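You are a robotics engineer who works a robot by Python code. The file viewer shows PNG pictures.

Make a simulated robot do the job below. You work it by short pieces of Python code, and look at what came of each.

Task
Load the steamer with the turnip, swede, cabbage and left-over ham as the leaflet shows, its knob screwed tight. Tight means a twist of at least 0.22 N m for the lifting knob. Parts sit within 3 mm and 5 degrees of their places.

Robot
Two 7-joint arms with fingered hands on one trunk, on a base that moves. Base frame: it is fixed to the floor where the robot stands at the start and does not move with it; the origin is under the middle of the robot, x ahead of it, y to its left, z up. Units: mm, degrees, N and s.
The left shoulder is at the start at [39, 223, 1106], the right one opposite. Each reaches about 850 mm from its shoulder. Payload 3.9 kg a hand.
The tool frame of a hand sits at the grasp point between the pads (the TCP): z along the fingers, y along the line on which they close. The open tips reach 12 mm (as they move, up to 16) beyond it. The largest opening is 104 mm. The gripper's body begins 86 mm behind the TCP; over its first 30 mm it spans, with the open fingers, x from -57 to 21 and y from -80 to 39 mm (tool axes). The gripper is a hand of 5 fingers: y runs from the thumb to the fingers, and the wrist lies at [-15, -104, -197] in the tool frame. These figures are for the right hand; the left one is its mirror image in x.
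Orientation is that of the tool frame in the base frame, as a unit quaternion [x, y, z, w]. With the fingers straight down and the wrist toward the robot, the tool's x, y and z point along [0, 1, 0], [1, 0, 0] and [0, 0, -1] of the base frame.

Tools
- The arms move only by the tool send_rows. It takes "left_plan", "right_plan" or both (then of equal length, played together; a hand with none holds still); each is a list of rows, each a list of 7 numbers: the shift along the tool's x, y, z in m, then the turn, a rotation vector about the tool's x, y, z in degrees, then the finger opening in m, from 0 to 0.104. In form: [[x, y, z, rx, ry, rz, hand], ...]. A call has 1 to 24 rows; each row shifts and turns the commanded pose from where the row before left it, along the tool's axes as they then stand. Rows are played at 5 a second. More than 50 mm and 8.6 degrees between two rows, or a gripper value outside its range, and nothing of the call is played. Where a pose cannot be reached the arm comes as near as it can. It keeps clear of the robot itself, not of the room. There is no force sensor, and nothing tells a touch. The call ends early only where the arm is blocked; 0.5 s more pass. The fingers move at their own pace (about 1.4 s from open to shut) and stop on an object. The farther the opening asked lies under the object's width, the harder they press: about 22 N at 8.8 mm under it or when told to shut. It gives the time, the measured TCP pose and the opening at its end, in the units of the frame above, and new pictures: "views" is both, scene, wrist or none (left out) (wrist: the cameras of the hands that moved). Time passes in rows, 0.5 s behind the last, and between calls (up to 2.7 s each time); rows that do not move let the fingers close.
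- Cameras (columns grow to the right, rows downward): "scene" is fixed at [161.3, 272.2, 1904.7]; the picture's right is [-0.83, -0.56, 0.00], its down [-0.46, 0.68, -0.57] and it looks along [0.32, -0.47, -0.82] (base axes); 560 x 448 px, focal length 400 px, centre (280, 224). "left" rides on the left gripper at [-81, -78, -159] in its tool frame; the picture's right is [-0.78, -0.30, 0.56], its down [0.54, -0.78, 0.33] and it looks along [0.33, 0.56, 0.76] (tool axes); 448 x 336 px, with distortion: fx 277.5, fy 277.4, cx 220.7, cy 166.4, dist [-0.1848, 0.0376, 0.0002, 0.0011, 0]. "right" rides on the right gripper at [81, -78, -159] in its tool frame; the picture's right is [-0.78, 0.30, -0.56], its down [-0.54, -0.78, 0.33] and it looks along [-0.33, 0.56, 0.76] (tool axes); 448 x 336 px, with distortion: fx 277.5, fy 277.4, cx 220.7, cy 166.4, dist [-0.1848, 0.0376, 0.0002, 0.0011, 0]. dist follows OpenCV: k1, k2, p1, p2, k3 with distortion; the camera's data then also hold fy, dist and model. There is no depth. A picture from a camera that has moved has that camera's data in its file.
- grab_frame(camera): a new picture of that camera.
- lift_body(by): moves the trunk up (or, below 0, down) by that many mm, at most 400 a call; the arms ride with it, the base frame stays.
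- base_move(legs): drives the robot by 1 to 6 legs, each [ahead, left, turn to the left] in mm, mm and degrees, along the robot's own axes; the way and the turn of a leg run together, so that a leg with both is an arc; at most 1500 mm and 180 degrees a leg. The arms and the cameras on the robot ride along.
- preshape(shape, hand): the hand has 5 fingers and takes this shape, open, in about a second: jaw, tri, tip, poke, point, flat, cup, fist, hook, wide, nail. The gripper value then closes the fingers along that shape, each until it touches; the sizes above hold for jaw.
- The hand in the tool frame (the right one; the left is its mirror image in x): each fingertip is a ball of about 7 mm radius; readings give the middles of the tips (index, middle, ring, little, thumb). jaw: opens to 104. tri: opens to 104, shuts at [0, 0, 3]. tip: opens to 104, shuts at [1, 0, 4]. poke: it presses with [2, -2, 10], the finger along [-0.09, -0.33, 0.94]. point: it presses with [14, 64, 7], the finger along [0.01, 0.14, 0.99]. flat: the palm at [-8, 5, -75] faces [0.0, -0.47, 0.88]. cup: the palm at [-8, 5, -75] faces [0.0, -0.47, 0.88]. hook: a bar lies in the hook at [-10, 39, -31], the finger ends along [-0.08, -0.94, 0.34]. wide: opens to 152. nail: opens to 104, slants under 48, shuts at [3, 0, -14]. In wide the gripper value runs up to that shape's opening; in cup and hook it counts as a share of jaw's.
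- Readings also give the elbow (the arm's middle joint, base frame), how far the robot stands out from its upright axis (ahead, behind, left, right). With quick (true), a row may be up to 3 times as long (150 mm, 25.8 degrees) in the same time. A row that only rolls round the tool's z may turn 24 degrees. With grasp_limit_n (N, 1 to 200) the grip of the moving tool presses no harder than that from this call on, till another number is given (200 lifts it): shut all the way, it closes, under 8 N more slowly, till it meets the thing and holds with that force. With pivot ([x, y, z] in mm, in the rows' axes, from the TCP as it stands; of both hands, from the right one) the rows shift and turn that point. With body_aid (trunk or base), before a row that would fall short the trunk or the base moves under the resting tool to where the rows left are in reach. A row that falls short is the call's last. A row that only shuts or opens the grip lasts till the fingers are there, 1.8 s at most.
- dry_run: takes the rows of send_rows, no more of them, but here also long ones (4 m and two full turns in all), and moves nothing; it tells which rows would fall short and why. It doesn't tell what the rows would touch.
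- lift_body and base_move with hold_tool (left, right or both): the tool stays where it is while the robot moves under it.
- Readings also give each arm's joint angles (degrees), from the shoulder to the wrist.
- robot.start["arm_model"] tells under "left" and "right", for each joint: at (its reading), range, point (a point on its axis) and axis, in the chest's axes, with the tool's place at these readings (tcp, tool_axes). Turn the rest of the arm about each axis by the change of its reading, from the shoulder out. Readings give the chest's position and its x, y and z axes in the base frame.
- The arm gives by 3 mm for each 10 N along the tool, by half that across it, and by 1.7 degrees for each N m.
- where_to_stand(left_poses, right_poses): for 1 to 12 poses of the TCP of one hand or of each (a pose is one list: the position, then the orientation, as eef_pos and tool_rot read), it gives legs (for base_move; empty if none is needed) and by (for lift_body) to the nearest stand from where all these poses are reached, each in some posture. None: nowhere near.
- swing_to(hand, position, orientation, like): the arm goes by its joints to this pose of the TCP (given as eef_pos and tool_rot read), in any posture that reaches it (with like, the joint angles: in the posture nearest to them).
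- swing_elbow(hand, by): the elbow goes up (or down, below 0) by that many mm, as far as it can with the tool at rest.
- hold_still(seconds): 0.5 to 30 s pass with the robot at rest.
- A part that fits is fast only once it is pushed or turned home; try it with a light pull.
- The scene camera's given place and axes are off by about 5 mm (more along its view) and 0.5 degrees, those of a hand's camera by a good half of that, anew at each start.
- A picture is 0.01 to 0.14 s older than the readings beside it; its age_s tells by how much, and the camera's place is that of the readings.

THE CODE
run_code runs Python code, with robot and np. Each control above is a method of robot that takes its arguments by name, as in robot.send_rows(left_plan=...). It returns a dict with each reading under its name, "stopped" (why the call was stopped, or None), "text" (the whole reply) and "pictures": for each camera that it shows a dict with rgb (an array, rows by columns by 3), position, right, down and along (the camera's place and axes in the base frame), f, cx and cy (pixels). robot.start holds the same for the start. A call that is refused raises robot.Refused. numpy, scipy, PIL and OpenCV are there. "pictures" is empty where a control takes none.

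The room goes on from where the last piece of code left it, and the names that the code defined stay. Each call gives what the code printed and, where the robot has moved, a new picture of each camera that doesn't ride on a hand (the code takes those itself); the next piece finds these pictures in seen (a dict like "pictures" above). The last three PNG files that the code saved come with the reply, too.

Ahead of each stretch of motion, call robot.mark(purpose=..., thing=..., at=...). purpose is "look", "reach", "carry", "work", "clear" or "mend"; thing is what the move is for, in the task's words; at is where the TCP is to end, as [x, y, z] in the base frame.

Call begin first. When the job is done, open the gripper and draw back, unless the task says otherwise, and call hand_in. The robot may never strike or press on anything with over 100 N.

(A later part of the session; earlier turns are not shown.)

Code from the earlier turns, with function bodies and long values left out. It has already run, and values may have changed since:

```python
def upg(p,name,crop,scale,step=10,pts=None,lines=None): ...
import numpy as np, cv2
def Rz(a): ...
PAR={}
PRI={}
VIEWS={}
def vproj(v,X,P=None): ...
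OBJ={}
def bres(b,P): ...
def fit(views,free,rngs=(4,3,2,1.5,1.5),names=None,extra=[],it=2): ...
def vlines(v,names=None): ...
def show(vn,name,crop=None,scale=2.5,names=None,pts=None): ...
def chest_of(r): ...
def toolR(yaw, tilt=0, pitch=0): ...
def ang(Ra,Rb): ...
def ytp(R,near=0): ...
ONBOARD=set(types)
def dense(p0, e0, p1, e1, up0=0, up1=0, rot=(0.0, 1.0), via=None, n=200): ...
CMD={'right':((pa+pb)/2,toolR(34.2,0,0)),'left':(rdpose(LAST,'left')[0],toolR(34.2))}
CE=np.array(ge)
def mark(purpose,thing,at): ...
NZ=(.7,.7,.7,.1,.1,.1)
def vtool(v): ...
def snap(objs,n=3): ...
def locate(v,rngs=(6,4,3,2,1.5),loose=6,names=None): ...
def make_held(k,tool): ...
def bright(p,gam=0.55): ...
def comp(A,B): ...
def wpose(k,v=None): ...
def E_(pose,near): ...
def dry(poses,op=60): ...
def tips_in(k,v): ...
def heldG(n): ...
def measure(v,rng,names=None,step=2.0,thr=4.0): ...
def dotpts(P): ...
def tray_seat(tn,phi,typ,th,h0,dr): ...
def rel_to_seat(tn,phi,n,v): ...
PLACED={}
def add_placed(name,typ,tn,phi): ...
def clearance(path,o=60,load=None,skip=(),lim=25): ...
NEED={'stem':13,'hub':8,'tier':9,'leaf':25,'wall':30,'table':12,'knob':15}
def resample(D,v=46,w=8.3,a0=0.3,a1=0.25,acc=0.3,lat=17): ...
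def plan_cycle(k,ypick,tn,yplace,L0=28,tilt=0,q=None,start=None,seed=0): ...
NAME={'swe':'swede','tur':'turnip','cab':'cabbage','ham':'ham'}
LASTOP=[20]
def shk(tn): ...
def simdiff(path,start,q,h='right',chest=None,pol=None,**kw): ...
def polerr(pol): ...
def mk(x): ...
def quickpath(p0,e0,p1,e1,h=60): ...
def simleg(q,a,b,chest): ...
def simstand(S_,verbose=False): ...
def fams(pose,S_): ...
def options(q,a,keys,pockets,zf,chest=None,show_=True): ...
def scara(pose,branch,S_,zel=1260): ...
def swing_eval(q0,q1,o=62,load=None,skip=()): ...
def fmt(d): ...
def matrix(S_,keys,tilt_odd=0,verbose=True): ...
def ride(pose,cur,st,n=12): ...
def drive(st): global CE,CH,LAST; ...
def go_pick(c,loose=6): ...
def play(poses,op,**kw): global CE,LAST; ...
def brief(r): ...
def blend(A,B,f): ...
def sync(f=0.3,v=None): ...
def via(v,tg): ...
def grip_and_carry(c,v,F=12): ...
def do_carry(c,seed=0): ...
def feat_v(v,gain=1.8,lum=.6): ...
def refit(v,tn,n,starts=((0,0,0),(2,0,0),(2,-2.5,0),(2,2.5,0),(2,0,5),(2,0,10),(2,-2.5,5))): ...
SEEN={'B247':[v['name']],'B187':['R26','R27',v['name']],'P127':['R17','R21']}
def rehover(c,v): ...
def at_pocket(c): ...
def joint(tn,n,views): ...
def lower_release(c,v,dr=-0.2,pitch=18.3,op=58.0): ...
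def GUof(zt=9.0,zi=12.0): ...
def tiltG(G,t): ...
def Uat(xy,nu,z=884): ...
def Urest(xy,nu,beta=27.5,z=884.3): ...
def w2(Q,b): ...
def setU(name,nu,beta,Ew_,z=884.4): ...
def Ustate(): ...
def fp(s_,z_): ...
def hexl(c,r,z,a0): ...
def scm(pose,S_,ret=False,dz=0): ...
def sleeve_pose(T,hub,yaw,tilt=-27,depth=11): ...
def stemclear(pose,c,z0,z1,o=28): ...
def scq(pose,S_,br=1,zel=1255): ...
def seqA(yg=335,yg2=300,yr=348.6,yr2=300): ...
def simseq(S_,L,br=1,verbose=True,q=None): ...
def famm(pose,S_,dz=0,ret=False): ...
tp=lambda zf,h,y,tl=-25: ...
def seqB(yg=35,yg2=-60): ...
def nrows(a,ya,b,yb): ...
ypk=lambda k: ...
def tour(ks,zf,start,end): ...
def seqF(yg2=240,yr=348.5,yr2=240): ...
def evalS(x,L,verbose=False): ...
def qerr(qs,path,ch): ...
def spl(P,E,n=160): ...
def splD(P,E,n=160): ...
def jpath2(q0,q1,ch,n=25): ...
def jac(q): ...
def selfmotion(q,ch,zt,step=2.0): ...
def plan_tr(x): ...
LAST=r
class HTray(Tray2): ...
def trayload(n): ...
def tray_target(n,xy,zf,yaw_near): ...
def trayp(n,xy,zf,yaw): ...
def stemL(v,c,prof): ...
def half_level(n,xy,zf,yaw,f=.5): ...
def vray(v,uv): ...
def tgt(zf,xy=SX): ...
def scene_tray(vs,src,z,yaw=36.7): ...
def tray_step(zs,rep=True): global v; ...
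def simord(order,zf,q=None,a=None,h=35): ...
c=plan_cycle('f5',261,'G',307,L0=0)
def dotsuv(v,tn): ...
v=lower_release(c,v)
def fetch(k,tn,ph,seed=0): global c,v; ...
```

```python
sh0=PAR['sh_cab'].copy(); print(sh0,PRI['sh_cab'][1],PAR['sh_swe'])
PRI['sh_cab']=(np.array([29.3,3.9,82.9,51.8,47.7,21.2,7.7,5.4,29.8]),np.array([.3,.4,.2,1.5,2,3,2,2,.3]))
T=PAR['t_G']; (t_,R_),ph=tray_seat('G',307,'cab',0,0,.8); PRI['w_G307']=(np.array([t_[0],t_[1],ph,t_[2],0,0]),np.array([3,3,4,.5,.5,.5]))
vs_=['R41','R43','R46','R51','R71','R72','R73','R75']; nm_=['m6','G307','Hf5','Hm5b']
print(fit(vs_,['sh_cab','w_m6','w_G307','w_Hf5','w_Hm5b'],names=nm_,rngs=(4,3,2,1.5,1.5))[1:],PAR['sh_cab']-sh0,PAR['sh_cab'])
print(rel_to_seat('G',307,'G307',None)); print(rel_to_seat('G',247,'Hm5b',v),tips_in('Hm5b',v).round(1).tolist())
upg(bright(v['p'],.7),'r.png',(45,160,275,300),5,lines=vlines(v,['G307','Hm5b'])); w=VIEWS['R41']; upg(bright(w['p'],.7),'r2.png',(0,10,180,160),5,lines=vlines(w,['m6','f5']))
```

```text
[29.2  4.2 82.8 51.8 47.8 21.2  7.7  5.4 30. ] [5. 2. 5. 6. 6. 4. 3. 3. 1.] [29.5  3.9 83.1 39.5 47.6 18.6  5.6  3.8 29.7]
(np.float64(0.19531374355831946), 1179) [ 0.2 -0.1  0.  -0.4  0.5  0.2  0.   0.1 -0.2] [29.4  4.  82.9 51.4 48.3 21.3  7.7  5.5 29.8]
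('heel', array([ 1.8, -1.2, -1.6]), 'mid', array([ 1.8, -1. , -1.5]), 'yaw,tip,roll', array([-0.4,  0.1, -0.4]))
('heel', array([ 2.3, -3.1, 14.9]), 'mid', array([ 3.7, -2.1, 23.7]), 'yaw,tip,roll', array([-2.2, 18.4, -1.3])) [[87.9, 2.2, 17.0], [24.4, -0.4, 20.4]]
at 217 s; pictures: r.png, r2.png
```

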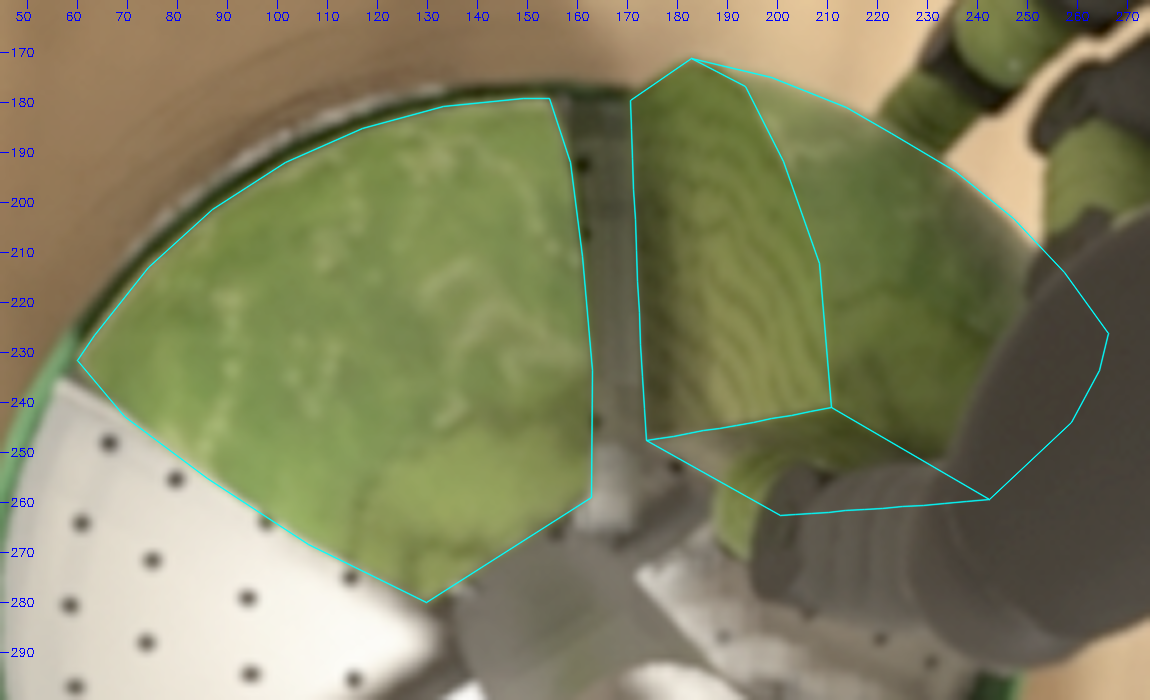

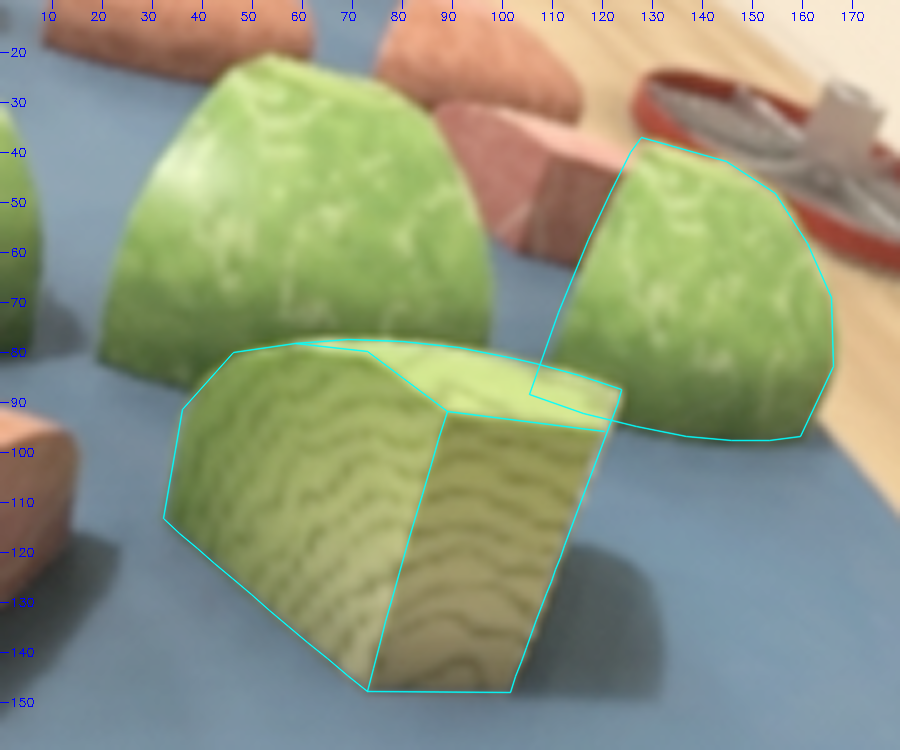

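```python
v=lower_release(c,v,dr=-.6); joint('G','G307',SEEN['G307'])
```

```text
th 17.0 h0 1.2 move [  3.3   2.4 -14.2]
t 219.3 pos [ 542.6 -840.6  983.9] ytp [248.4  -0.9  18.5] err [-0.8 -1.1 -1.9] op 61.0 q [  81  123 -104   54  -92   72  -96] elb z 1271.6
t 220.5 pos [ 546.1 -840.9 1020.6] ytp [248.3  -0.8  18.4] err [ 3.1 -0.5 -3.2] op 60.8 q [ 76 124 -97  54 -91  76 -98] elb z 1287.8
tray fit 0.17 295 [-1.4  1.1  1.9 -0.2  0.2  0.1]
82 ('mid', array([2.8, 3.4, 1.4]), 'yaw,tip,roll', array([-1.3, -0.9,  2.4]))
81 ('mid', array([-0.5,  1.2,  1.9]), 'yaw,tip,roll', array([-0.8,  3.5, -1.1]))
  G247 mid [2.9 2.9 1.1] yaw,tip,roll [-1.6 -1.1  2.1] 0.34 119
  G307 mid [ 1.9 -1.4 -1.4] yaw,tip,roll [-0.4 -0.1 -0.7] 0.41 214
at 220 s; pictures: scene, r.png
```

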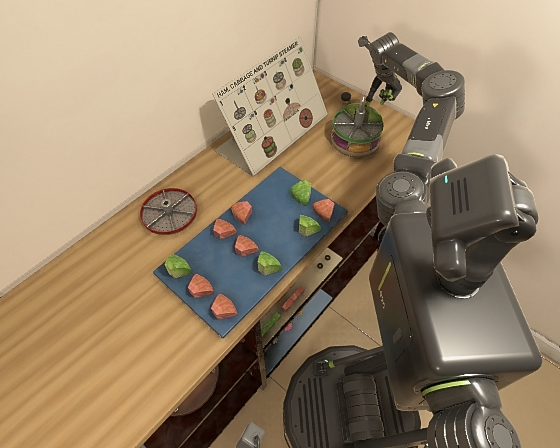

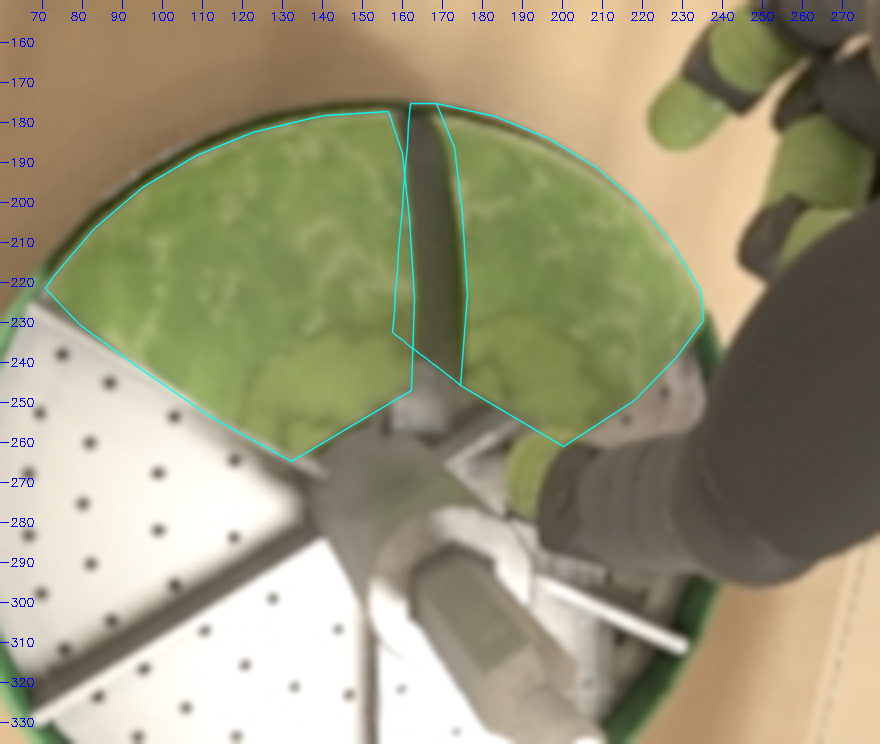

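```python
def flat0(n,dr=.6,dl=0):
    tn,ph=PLACED[n]; (t,R),ph=tray_seat(tn,ph,OBJ[n].typ,0,0,dr); t=t+Rz(ph)@[0,dl,0]; PAR['w_'+n]=np.array([t[0],t[1],ph,t[2],0,0]); PRI['w_'+n]=(PAR['w_'+n].copy(),np.array([2,2,3,.1,.1,.1]))
def flatfit(tn,names,views,reset=True,rngs=(2.5,2,1.5,1.2),vfree=True):
    if reset:
        for n in names: flat0(n)
    for k in views: PRI['v_'+k]=(np.zeros(6),np.array(NZ)*6)
    o=fit(views,['w_'+n for n in names]+(['v_'+k for k in views] if vfree else []),names=[tn]+[p for p in PLACED if PLACED[p][0]==tn],rngs=rngs)
    for n in names:
        r_=rel_to_seat(tn,PLACED[n][1],n,None); res=np.concatenate([np.abs(bres(b_,PAR)) for k in views for b_ in measure(VIEWS[k],2.5,[n])] or [[9]]); print(' ',n,'mid',r_[3][:2],'yaw',r_[5][0],'res %.2f out %.2f n %d'%(np.median(res),(res>.8).mean(),len(res)))
    return o
print(SEEN['G307'],SEEN['G247']); flatfit('G',['G307','G247'],['R72','R75','R76'])
upg(bright(v['p'],.7),'r.png',(60,160,250,290),6,lines=vlines(v,['G307','G247']),pts=dotsuv(v,'G'))
```

```text
['R72', 'R76'] ['R76']
  G307 mid [ 1.9 -0.6] yaw -0.4 res 0.23 out 0.10 n 327
  G247 mid [1.5 0.6] yaw 0.6 res 0.32 out 0.26 n 117
at 220 s; pictures: r.png
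```

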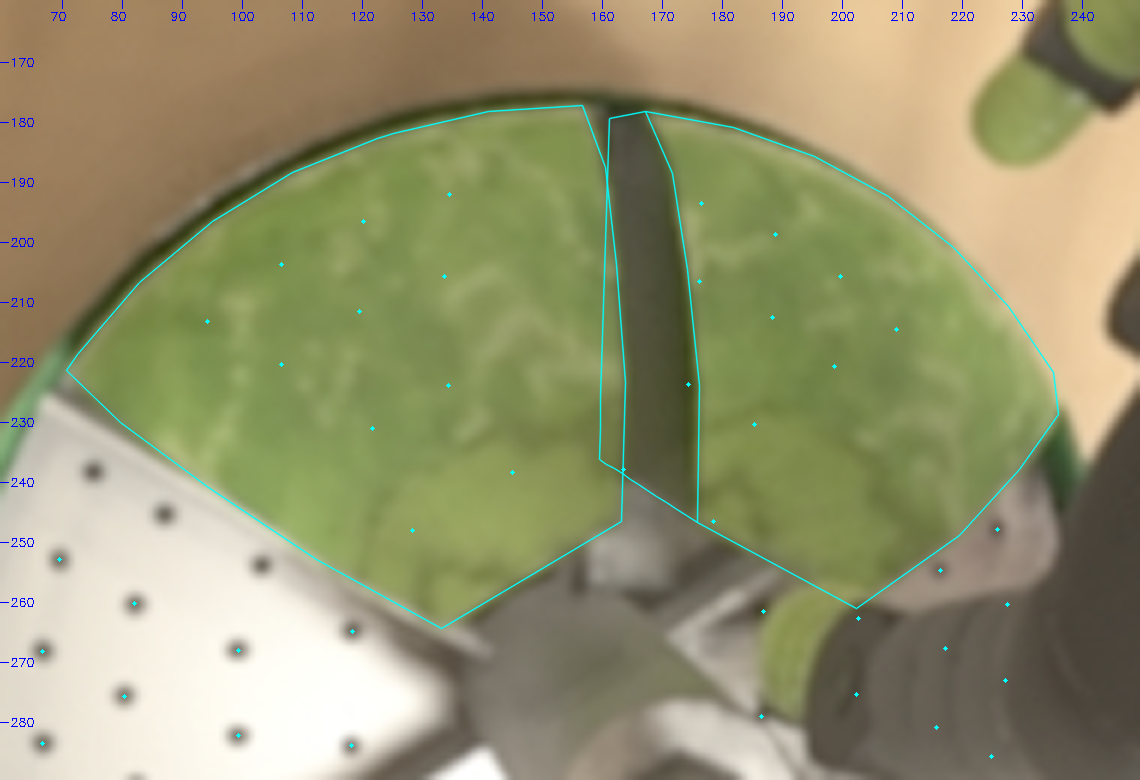

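```python
fetch('n5','G',187)
```

```text
n5 reach 16 len 549 {('hand', 'stem'): (11.6, 6), ('hand', 'hub'): (15.4, 0)}
 rows 17 err 0.0 margin 2 (J6,row 13) end 7 maxdq 16 q [  51.   85.  -84.  137. -114.  106.    5.] elbow [ 484. -527. 1224.] arm {} {}
  carry 17 len 549 {('hand', 'stem'): (15.6, 72)}
 rows 17 err 0.0 margin 2 (J6,row 2) end 19 maxdq 12 q [  77.  128. -100.   66.  -83.   90.  -32.] elbow [ 278. -620. 1291.] arm {} {}
sim err 0.0 dq 16
DRY: every row is in reach
t 224.7 pos [ 494.7 -344.1  957.6] ytp [269.8   0.1   1.9] err [ 1.4 -2.4 -2.9] op 63.0 q [  53   89  -76  141 -107  111    3] elb z 1238.1
R77 board fit 0.19 334 view-cmd [ 0.6 -1.3 -4.2] view-cam [ 1.2  1.1 -2. ] piece moved [-0.1 -0.   0.3] 0.23 117
t 227.5 pos [ 494.5 -340.5  920.6] ytp [269.9  -0.2   2.6] err [1.6 0.  0.6] op 47.8 q [  49   86  -80  138 -113  106    5] elb z 1227.0
gripped [-0.6 -0.3 -0.5] 0.32 [[86.8, 0.5, 18.6], [24.2, 0.9, 22.5]]
POOR GRIP
at 228 s; pictures: scene, r0.png
```

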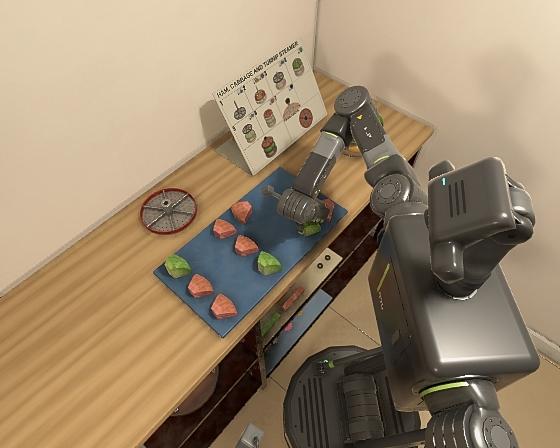

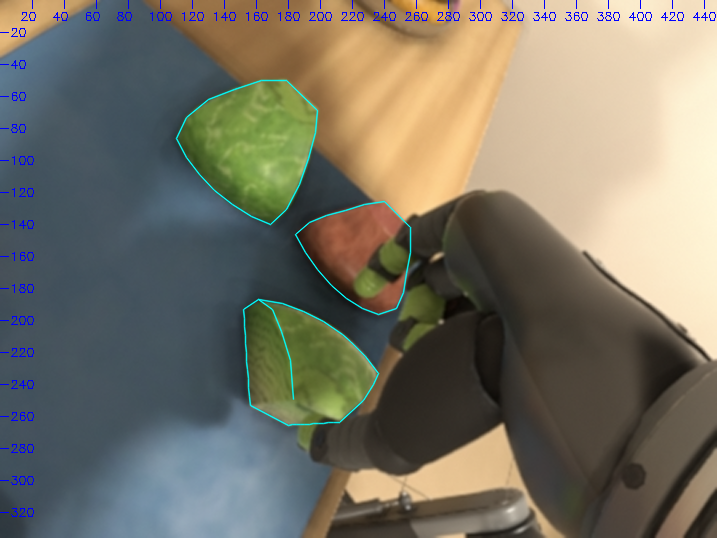

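```python
v=c['vg']; k='v_'+v['name']; PRI[k]=(np.zeros(6),np.array(NZ)*8)
print(fit([v['name']],[k,'w_n5'],names=['n5','n6','m6'],rngs=(3,2,1.5))[1:],PAR[k],tips_in('n5',v).round(1).tolist()); show(v['name'],'r.png',(80,40,300,300),4)
```

```text
(np.float64(0.193545147930586), 332) [-3.9  1.2  0.3  0.5  0.6  0.1] [[87.3, 0.4, 17.9], [24.6, 0.6, 21.0]]
at 228 s; pictures: r.png
```

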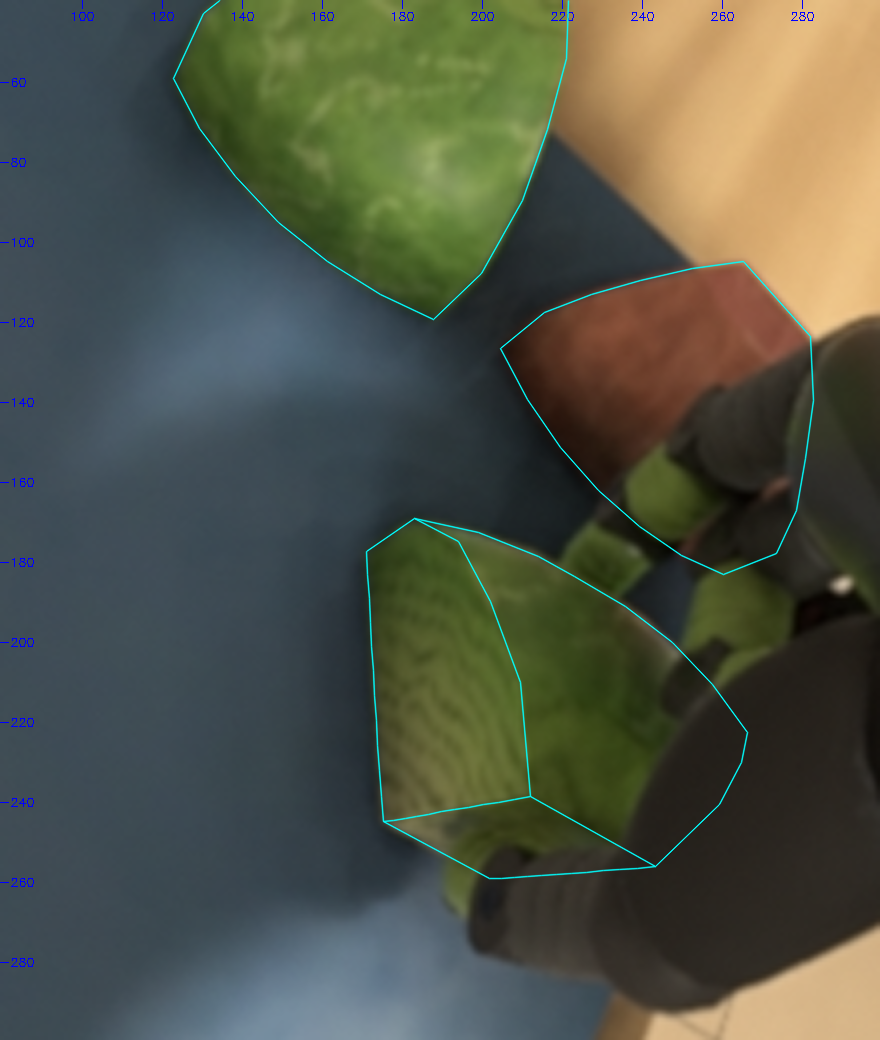

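```python
def take(c,v):
    k=c['k']; Hn=make_held(k,vtool(v)); PRI['w_'+Hn]=(np.zeros(6),np.array([.6,.8,.5,3,2,1.5])); ONBOARD.discard(k); c['Hn']=Hn; sync(.3,v); return do_carry(c)
def grip_and_carry(c,v,F=12):
    k=c['k']; typ=c['typ']; sync(.3,v); w=comp(wpose(k),c['G']); gp=via(v,w); gp=(gp[0]-[0,0,.5*max(0,gp[0][2]-w[0][2])],gp[1]); ge=E_(gp,c['ge'][0])
    down=resample(dense(CMD['right'][0],CE,gp[0],ge,up1=16 if typ!='cab' else 30,rot=(0,.4)),v=22,a0=.6,a1=.35)
    mark('reach',NAME[typ],gp[0]); r=play(down+[gp,gp],[62]*(len(down)+1)+[0],grasp_limit_n=F)
    if not 45<r['right_opening']<55: print('NO GRIP'); return None
    v=snap(list(ONBOARD)); kv='v_'+v['name']; PRI[kv]=(np.zeros(6),np.array(NZ)*6); w0=PAR['w_'+k].copy(); PRI['w_'+k]=(w0,np.array([2,2,3.]))
    sd,med,n=fit([v['name']],['w_'+k,kv],names=list(ONBOARD),rngs=(4,3,2,1.5)); tp=tips_in(k,v); print('gripped',PAR['w_'+k]-w0,round(med,2),PAR[kv],tp.round(1).tolist())
    if abs(tp[0,1])>3.5 or abs(tp[1,1])>4 or tp[0,2]>PAR['sh_'+typ][5]-3 or tp[1,2]-tp[0,2]>6.5 or med>.45: print('POOR GRIP'); c['vg']=v; return None
    return take(c,v)
v=take(c,v)
```

```text
carry 17 {('hand', 'stem'): (14.3, 73)}
 rows 17 err 0.0 margin 1 (J4,row 2) end 19 maxdq 12 q [  74.  128. -100.   65.  -81.   89.  -33.] elbow [ 282. -617. 1297.] arm {} {}
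DRY: every row is in reach
t 232.0 pos [ 506.  -789.9 1002. ] ytp [187.2   0.   19.5] err [ 3.4 -2.2  0.2] op 47.0 q [  71  127 -100   66  -78   87  -33] elb z 1306.2
R79 tray fit 0.22 157 view corr [-0.7  1.9  2.6 -0.1 -0.   0.3] held [-0.4 -0.2 -0.4 -1.3  0.   0.3] 0.21 111
('heel', array([-0.5, -1.7, 14.7]), 'mid', array([ 0.8, -1.7, 23.1]), 'yaw,tip,roll', array([-0. , 17.5, -1.1])) [[87.7, 0.6, 18.3], [25.2, -0.2, 21.7]]
at 232 s; pictures: scene, r.png
```

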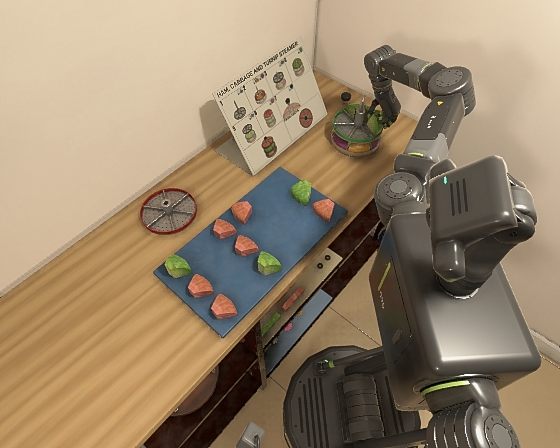

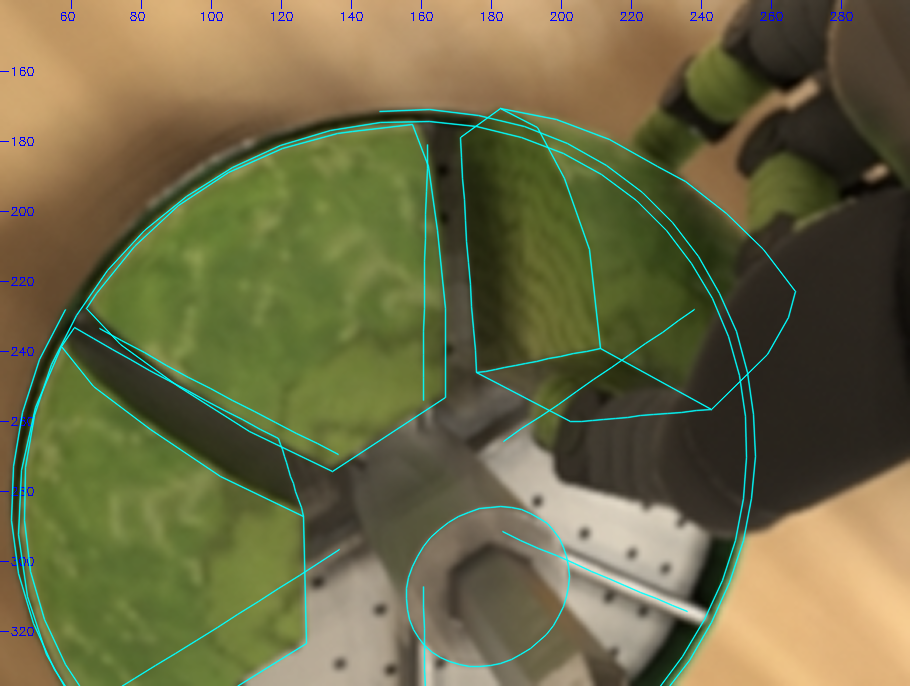

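```python
def at_pocket(c):
    Hn=c['Hn']
    if LAST['right_opening']<43: print('LOST'); return None
    others=[p for p in PLACED if PLACED[p][0]==c['tn']]
    v=snap([c['tn'],Hn]+others,4); o=locate(v,names=[c['tn']]+(others if len(others)>=2 else []),rngs=(8,6,4,3,2,1.5),loose=4); sd,med,nn=fit([v['name']],['w_'+Hn],names=[Hn],rngs=(5,4,3,2,1.5))
    print(v['name'],'tray fit',np.round(o[1],2),o[2],'view corr',PAR['v_'+v['name']],'held',PAR['w_'+Hn],round(med,2),nn)
    print(rel_to_seat(c['tn'],c['ph'],Hn,v),tips_in(Hn,v).round(1).tolist()); show(v['name'],'r.png',(40,140,300,336),3.5); return v
def lower_release(c,v,dr=-0.6,pitch=18.3,op=58.0):
    Hn=c['Hn']; tn=c['tn']; typ=c['typ']; G=heldG(Hn); T=PAR['t_'+tn]; sh=shk(tn); others=[p for p in PLACED if PLACED[p][0]==tn]
    for p in others: SEEN[p].append(v['name'])
    th=pitch-ytp(G[1])[2]; pl=comp(tray_seat(tn,c['ph'],typ,th,0,dr)[0],G)
    ix=pl[0]+pl[1]@[0,31.6,3.7]; off=max(0,np.linalg.norm(ix[:2]-T[:2])-sh[0]); h0=max(1.8,T[3]+sh[1]+np.sqrt(49-min(off,6)**2)+0.6-ix[2])
    pl=via(v,(pl[0]+[0,0,h0],pl[1])); p0=CMD['right'][0]; d=pl[0]-p0; print('th %.1f h0 %.1f'%(th,h0),'move',d)
    n=3 if d[2]>-10 else 4; path=[]
    for fz,fx in zip({3:(.25,.7,1),4:(.15,.5,.85,1)}[n],{3:(.7,1,1),4:(.6,1,1,1)}[n]):
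        path.append((p0+d*[fx,fx,fz],blend(CMD['right'],pl,fx)[1]))
    mark('carry',NAME[typ],pl[0]); r=play(path+[path[-1]]*2,[0]*(n+1)+[op]); LASTOP[0]=op
    inw=-Rz(c['ph'])[:,0]; p0,Rg=CMD['right']; up={'cab':38,'ham':26}.get(typ,30)
    mark('clear',NAME[typ],p0+[0,0,up]); play([(p0+inw*a+[0,0,z*up/30],Rg) for a,z in ((1,3),(1.5,10),(1.2,20),(-1,30))],op)
    nm=add_placed('%s%d'%(tn,round(c['ph'])%360),typ,tn,c['ph']); NEED[nm]=11; flat0(nm)
    v=snap([tn,nm]+others,4); o=locate(v,names=[tn]+(others if len(others)>=2 else []),rngs=(5,3,2,1.5),loose=4); print('tray fit',round(o[1],2),o[2],PAR['v_'+v['name']]); sync(.3,v)
    SEEN[nm]=[v['name']]
    for p in others: SEEN[p].append(v['name'])
    flatfit(tn,[nm],[v['name']],vfree=False,rngs=(3,2,1.5,1.2))
    if others: flatfit(tn,others+[nm],sorted({k for p in others+[nm] for k in SEEN[p]}),reset=False,rngs=(1.5,1.2))
    upg(bright(v['p'],.7),'r.png',(40,150,280,336),4.5,lines=vlines(v,[nm]+others)); return v
o=locate(v,names=['G','G307','G247'],rngs=(3,2,1.5),loose=4); print(o[1:],PAR['v_'+v['name']],rel_to_seat('G',c['ph'],c['Hn'],v))
SEEN['G307']=['R72','R75','R76']; v=lower_release(c,v)
```

```text
(np.float64(0.36821350669308117), 351) [ 0.8  3.7  2.9  0.3 -0.6  0.2] ('heel', array([-1. , -1.4, 14.1]), 'mid', array([ 0.3, -1.7, 22.5]), 'yaw,tip,roll', array([ 0.5, 17.6, -0.5]))
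th 16.5 h0 1.8 move [  0.3  -1.2 -12.7]
t 234.2 pos [ 505.  -789.3  991.4] ytp [186.5  -0.6  18.5] err [ 1.6 -0.   2.2] op 57.2 q [  71  126 -102   65  -78   86  -32] elb z 1304.6
t 235.4 pos [ 503.1 -789.  1027.2] ytp [186.5  -0.6  18.5] err [0.7 0.4 0. ] op 59.3 q [ 68 128 -95  66 -79  91 -33] elb z 1316.1
tray fit 0.31 391 [ 1.5  3.4  0.5  0.6 -0.3  0.6]
  G187 mid [1.3 0.2] yaw 0.2 res 0.20 out 0.09 n 111
  G307 mid [ 1.8 -1. ] yaw -0.2 res 0.23 out 0.10 n 547
  G247 mid [2.  0.2] yaw 0.4 res 0.20 out 0.10 n 332
  G187 mid [1.7 0.2] yaw 0.1 res 0.20 out 0.10 n 112
at 235 s; pictures: scene, r.png
```

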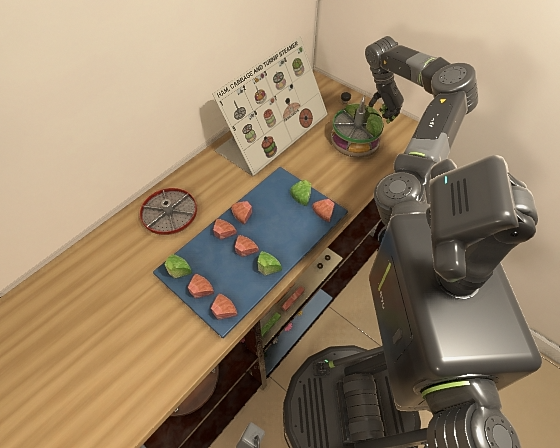

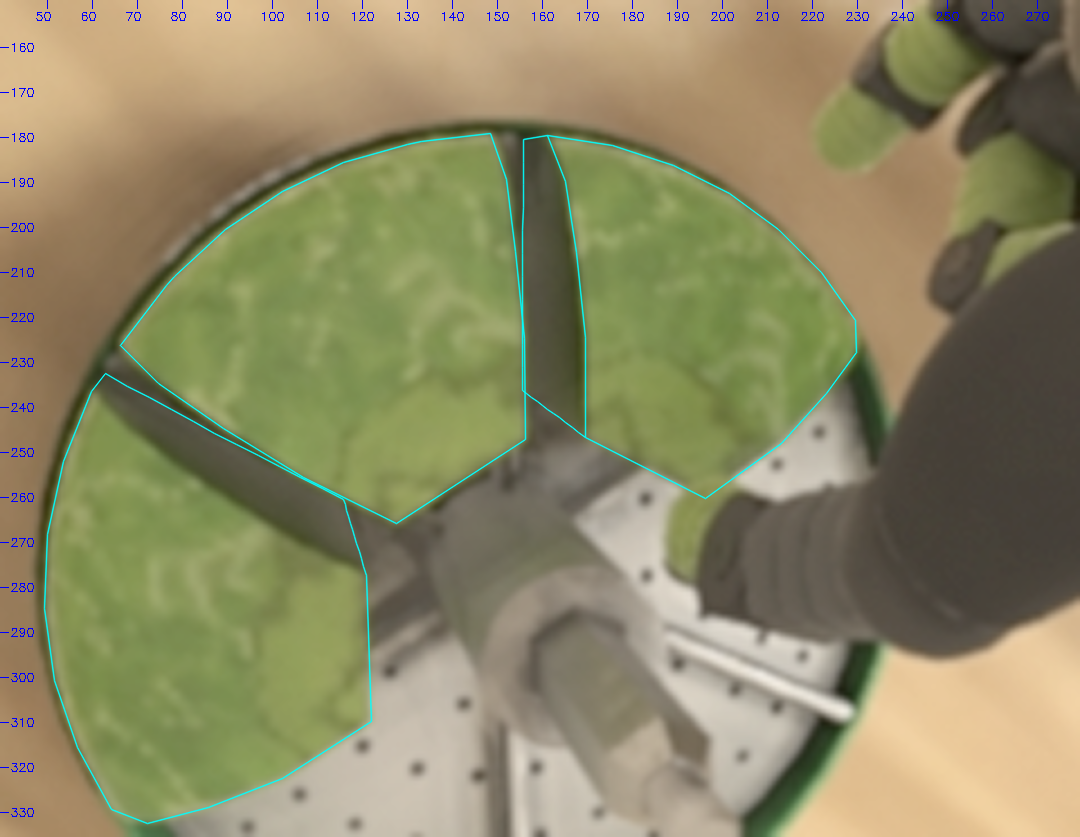

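```python
fetch('n3','G',67)
```

```text
n3 reach 18 len 647 {('hand', 'stem'): (11.2, 2)}
 rows 19 err 20.1 margin 0 (J6,row 15) end 6 maxdq 25 q [ 76.  51. -99. 116. -94. 109.  22.] elbow [ 569. -354. 1195.] arm {} {}
  carry 28 len 619 {('hand', 'stem'): (15.8, 74), ('hand', 'hub'): (10.0, 74)}
 rows 28 err 0.0 margin 1 (J6,row 2) end 28 maxdq 9 q [ 90. 119. -97.  56. -68.  85.  88.] elbow [ 326. -615. 1248.] arm {} {}
sim err 21.9 dq 25
CHECK PLAN
at 235 s; pictures: none, as the robot has not moved
```

```python
def simprint(path):
    qs=simdiff(path,CMD['right'],LAST['right_joint angles']); ch=chest_of(LAST)
    for q_,p_ in zip(qs,path): print(p_[0].round(),ytp(p_[1],220).round(),q_.round(),round(qerr([q_],[p_],ch),1))
simprint(c['A']+[c['gp']])
print(dry(c['A']+[c['gp']]))
```

```text
[ 502. -781. 1035.] [187.  -1.  18.] [ 68. 129. -94.  68. -79.  91. -31.] 0.0
[ 502. -755. 1038.] [187.  -1.  18.] [ 67. 131. -92.  76. -78.  91. -26.] 0.0
[ 501. -714. 1040.] [191.  -1.  17.] [ 65. 134. -90.  86. -79.  91. -22.] 0.0
[ 501. -668. 1039.] [196.  -0.  16.] [ 64. 135. -88.  97. -80.  91. -17.] 0.0
[ 502. -621. 1038.] [201.  -0.  15.] [ 63. 135. -85. 106. -81.  92. -12.] 0.0
[ 505. -574. 1035.] [208.  -0.  14.] [ 61. 132. -82. 114. -82.  93.  -9.] 0.0
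[ 508. -528. 1032.] [216.  -0.  12.] [ 60. 128. -79. 120. -83.  94.  -5.] 0.0
[ 512. -482. 1027.] [224.  -0.  10.] [ 58. 122. -75. 126. -84.  97.  -1.] 0.0
[ 515. -436. 1022.] [232.  -0.   9.] [ 57. 114. -71. 130. -85. 101.   4.] 0.0
[ 516. -389. 1016.] [239.  -0.   7.] [ 56. 105. -67. 132. -86. 106.   9.] 0.0
[ 517. -343. 1010.] [245.  -0.   6.] [ 56.  93. -64. 132. -87. 112.  15.] 0.0
[ 517. -297. 1003.] [250.  -0.   5.] [ 60.  87. -68. 133. -89. 112.  17.] 21.9
[ 516. -251.  996.] [255.  -0.   4.] [ 84.  72. -94. 128. -85. 114.  23.] 0.0
[ 515. -212.  990.] [259.  -0.   3.] [ 83.  63. -94. 125. -85. 115.  25.] 0.0
[ 514. -185.  983.] [262.  -0.   2.] [ 83.  57. -95. 122. -85. 115.  25.] 0.0
[ 513. -168.  977.] [264.  -0.   2.] [ 82.  53. -95. 120. -86. 115.  24.] 0.0
[ 513. -167.  961.] [264.  -0.   2.] [ 81.  53. -96. 119. -88. 113.  24.] 0.0
[ 513. -167.  917.] [264.  -0.   2.] [ 76.  51. -99. 116. -94. 109.  22.] 0.0
DRY: every row is in reach
True
at 235 s; pictures: scene
```

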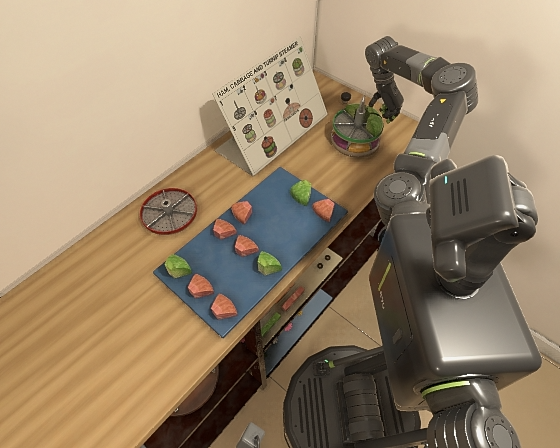

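```python
def pitched(path,amp,pk=.7,near=None):
    n=len(path); s_=(np.arange(n)+1)/n; w=np.where(s_<pk,np.sin(np.pi/2*s_/pk)**2,np.cos(np.pi/2*(s_-pk)/(1-pk))**2); out=[]; y=CE[0] if near is None else near
    for (p_,R_),w_ in zip(path,w):
        e=ytp(R_,y); y=e[0]; out.append((p_,toolR(e[0],e[1],e[2]+amp*w_)))
    return out
def maxstep(path,start):
    P_=[start]+list(path); return max(ang(a[1],b[1]) for a,b in zip(P_,P_[1:]))
for amp,pk in ((8,.7),(12,.7),(14,.75),(18,.72)):
    A=pitched(c['A'],amp,pk); qs=simdiff(A+[c['gp']],CMD['right'],LAST['right_joint angles']); print(amp,pk,round(qerr(qs,A+[c['gp']],chest_of(LAST)),1),np.abs(np.diff(qs,axis=0)).max().round(),qs[:,0].round(),round(maxstep(A,CMD['right']),1),clearance(A,62,lim=14))
```

```text
8 0.7 0.1 20.0 [68. 67. 66. 65. 64. 64. 63. 61. 60. 59. 58. 58. 78. 77. 80. 82. 80. 76.] 8.1 {('hand', 'stem'): (11.5, 0), ('hand', 'n3'): (4.1, 16)}
12 0.7 0.0 13.0 [68. 67. 66. 66. 65. 65. 64. 63. 62. 61. 60. 60. 60. 71. 81. 82. 81. 76.] 8.0 {('hand', 'stem'): (11.5, 0), ('hand', 'n3'): (4.1, 16)}
14 0.75 0.0 20.0 [68. 67. 66. 66. 65. 65. 64. 63. 62. 61. 61. 60. 61. 62. 78. 81. 80. 75.] 8.0 {('hand', 'stem'): (11.5, 0), ('hand', 'n3'): (4.1, 16)}
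18 0.72 0.0 15.0 [68. 67. 67. 66. 66. 66. 66. 65. 65. 64. 63. 62. 62. 64. 76. 83. 81. 77.] 8.1 {('hand', 'stem'): (11.6, 0), ('hand', 'n3'): (4.1, 16)}
at 235 s; pictures: none, as the robot has not moved
```

```python
def fetch(k,tn,ph,seed=0):
    global c,v
    c=plan_cycle(k,ypk(k),tn,ph,L0=3,seed=seed)
    if c['typ']=='cab': c['A']=c['A'][:-1]; c['A'][-1]=(c['gp'][0]+[0,0,44],c['A'][-1][1])
    best=None
    for amp,pk in ((0,.7),(6,.7),(9,.65),(12,.7),(12,.6),(16,.7),(16,.6)):
        A=pitched(c['A'],amp,pk); P_=A+[c['gp']]+c['B']; qs=simdiff(P_,CMD['right'],LAST['right_joint angles']); e=qerr(qs,P_,chest_of(LAST)); dq=np.abs(np.diff(qs,axis=0)).max()
        sc=e*3+max(dq,12)+amp*.15+100*(maxstep(A,CMD['right'])>8.55)+50*(qs[-1][0]<50)
        if best is None or sc<best[0]: best=(sc,A,amp,e,dq,qs[-1])
    print('pitch +%d sim err %.1f dq %.0f'%best[2:5],best[5].round()); c['A']=best[1]
    if best[0]>45: print('CHECK PLAN'); return
    v=go_pick(c)
    if v: show(v['name'],'r0.png',None,1.6)
    if v and v['ok']: v=grip_and_carry(c,v)
fetch('n3','G',67)
```

```text
n3 reach 18 len 647 {('hand', 'stem'): (11.2, 2)}
 rows 19 err 20.1 margin 0 (J6,row 15) end 6 maxdq 25 q [ 76.  51. -99. 116. -94. 109.  22.] elbow [ 569. -354. 1195.] arm {} {}
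  carry 28 len 619 {('hand', 'stem'): (15.8, 74), ('hand', 'hub'): (10.0, 74)}
 rows 28 err 0.0 margin 1 (J6,row 2) end 28 maxdq 9 q [ 90. 119. -97.  56. -68.  85.  88.] elbow [ 326. -615. 1248.] arm {} {}
pitch +12 sim err 0.0 dq 13 [ 90. 119. -97.  56. -68.  84.  88.]
DRY: every row is in reach
t 240.0 pos [ 516.1 -166.   961.1] ytp [264.3   0.1   1.9] err [3.3 0.6 0.6] op 63.8 q [ 84  53 -99 120 -87 112  24] elb z 1219.4
R81 board fit 0.3 625 view-cmd [2.5 1.4 1.9] view-cam [2.9 1.2 0.2] piece moved [-0.1 -0.1 -0.3] 0.25 130
t 242.8 pos [ 512.3 -168.4  914.7] ytp [263.7  -0.5   1.7] err [ 1.3 -0.3 -0.3] op 46.2 q [  86   50 -110  118  -90  103   24] elb z 1220.3
gripped [0.5 1.7 0.3] 0.29 [ 0.1 -1.5 -1.7 -0.4 -0.  -0.2] [[86.7, -2.3, 14.9], [24.3, -2.3, 17.6]]
carry 29 {('hand', 'hub'): (11.7, 74)}
 rows 29 err 0.0 margin 0 (J6,row 11) end 23 maxdq 9 q [104. 119. -96.  55. -82.  92.  90.] elbow [ 330. -609. 1213.] arm {} {}
DRY: every row is in reach
t 250.4 pos [ 593.9 -717.   998.5] ytp [66.1  0.2 19.4] err [-1.7  1.5  0.8] op 45.3 q [ 79 119 -97  58 -58  79  86] elb z 1278.5
R83 tray fit 0.46 364 view corr [-0.6 -0.5  1.7 -0.1 -0.   0.2] held [ 0.   0.9 -0.1 -1.1  0.9  0.4] 0.27 131
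('heel', array([ 2.7,  2.8, 15. ]), 'mid', array([ 4.1,  2.7, 23.7]), 'yaw,tip,roll', array([ 0.2, 18.2, -1.2])) [[86.8, -3.2, 15.4], [24.4, -2.8, 17.2]]
at 250 s; pictures: scene, r0.png, r.png
```

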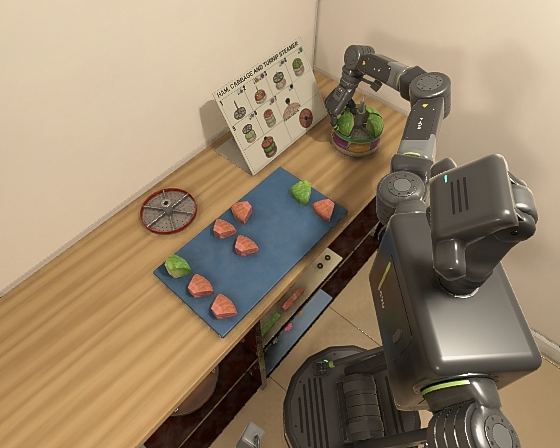

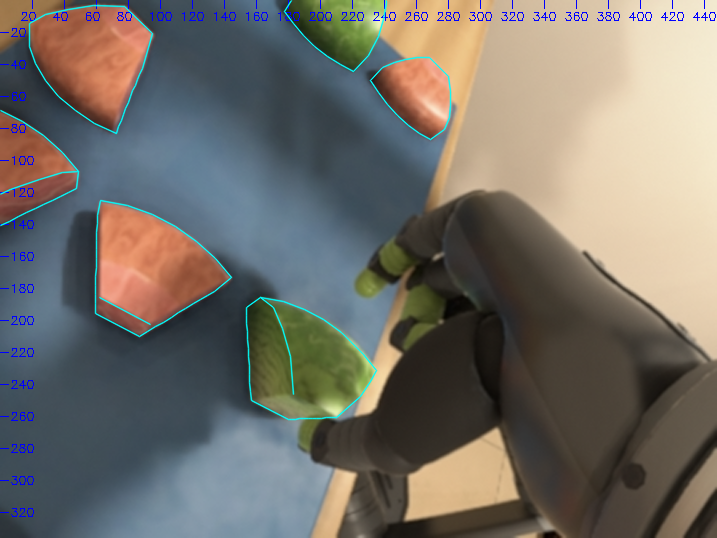

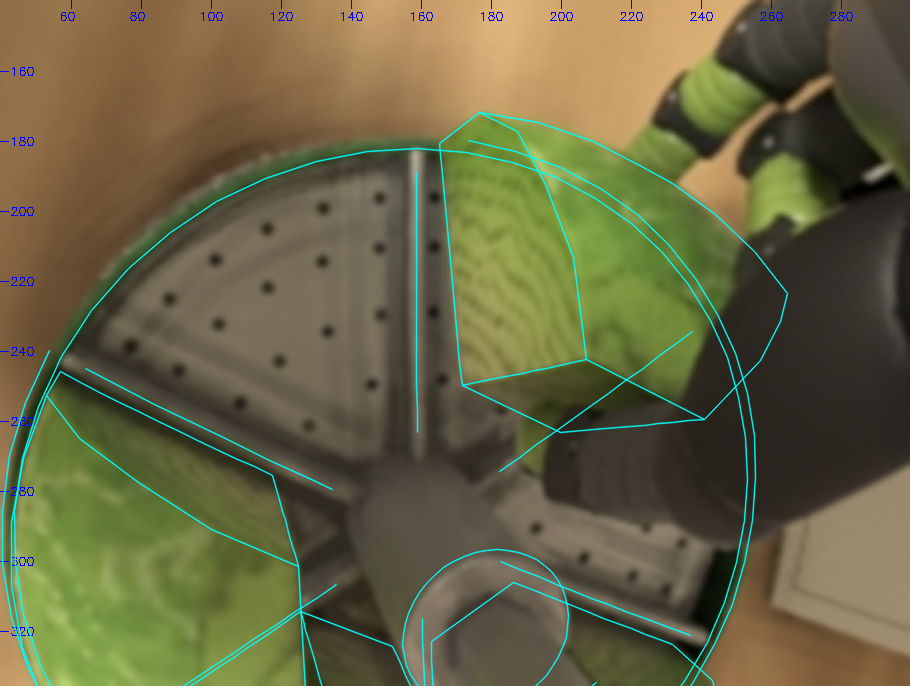

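```python
o=locate(v,names=['G'],rngs=(3,2,1.5),loose=4); print(o[1:],PAR['v_'+v['name']],rel_to_seat('G',c['ph'],c['Hn'],v))
upg(bright(v['p'],.7),'r.png',(35,165,200,336),6,lines=vlines(v,['G','G187']),pts=dotsuv(v,'G')); upg(bright(v['p'],.7),'r2.png',(35,165,200,336),6)
```

```text
(np.float64(0.2682169632310456), 295) [-0.3 -3.3  2.2 -0.7 -0.2  0. ] ('heel', array([ 2.9,  3. , 14.8]), 'mid', array([ 4.4,  3. , 23.7]), 'yaw,tip,roll', array([ 0. , 18.8, -1.4]))
at 250 s; pictures: r.png, r2.png
```

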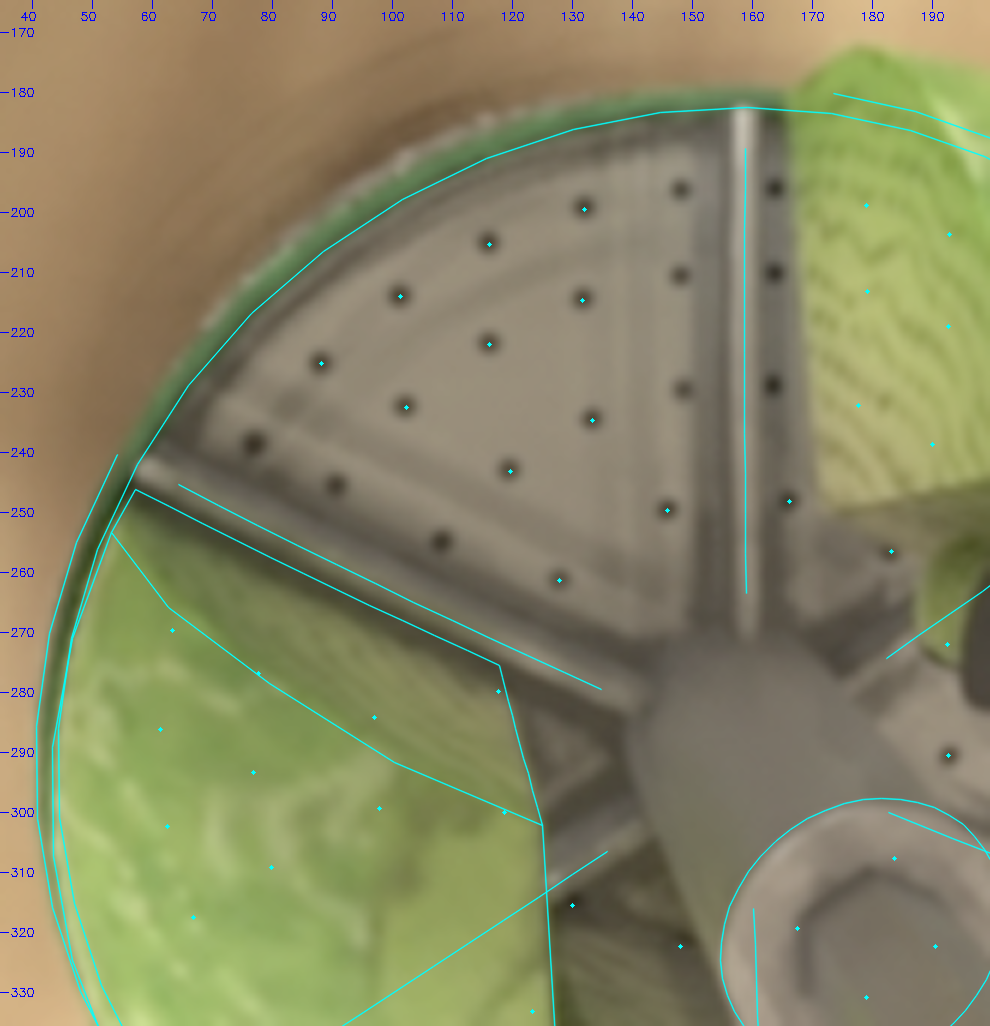

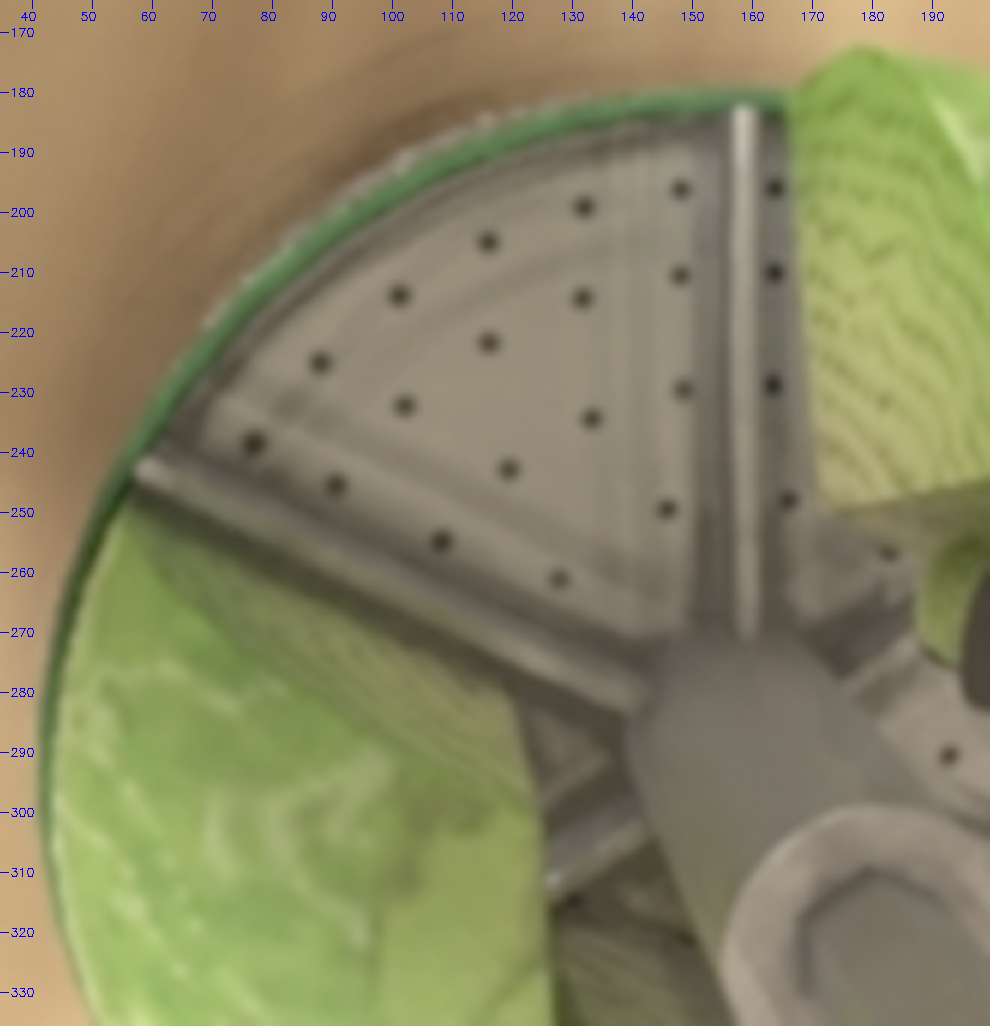

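```python
v=lower_release(c,v)
```

```text
th 17.1 h0 2.1 move [  1.5  -5.3 -13.3]
t 254.2 pos [ 597.4 -723.7  984.7] ytp [65.7 -1.2 17.9] err [ 0.8 -0.4  0.2] op 60.9 q [  81  116 -102   51  -55   80   83] elb z 1267.8
t 255.6 pos [ 600.  -721.3 1022. ] ytp [65.7 -1.2 17.9] err [ 3.   1.  -0.5] op 61.1 q [ 76 117 -92  52 -57  85  85] elb z 1279.9
tray fit 0.37 424 [-2.3 -0.6  0.  -0.   0.1  0.1]
  G67 mid [ 1.6 -1.2] yaw 0.3 res 0.27 out 0.24 n 84
  G307 mid [ 1.8 -1.1] yaw -0.3 res 0.23 out 0.09 n 555
  G247 mid [2.  0.1] yaw 0.3 res 0.21 out 0.10 n 358
  G187 mid [1.7 0. ] yaw -0.2 res 0.27 out 0.18 n 300
  G67 mid [ 1.7 -1.2] yaw 0.1 res 0.28 out 0.24 n 85
at 256 s; pictures: scene, r.png
```

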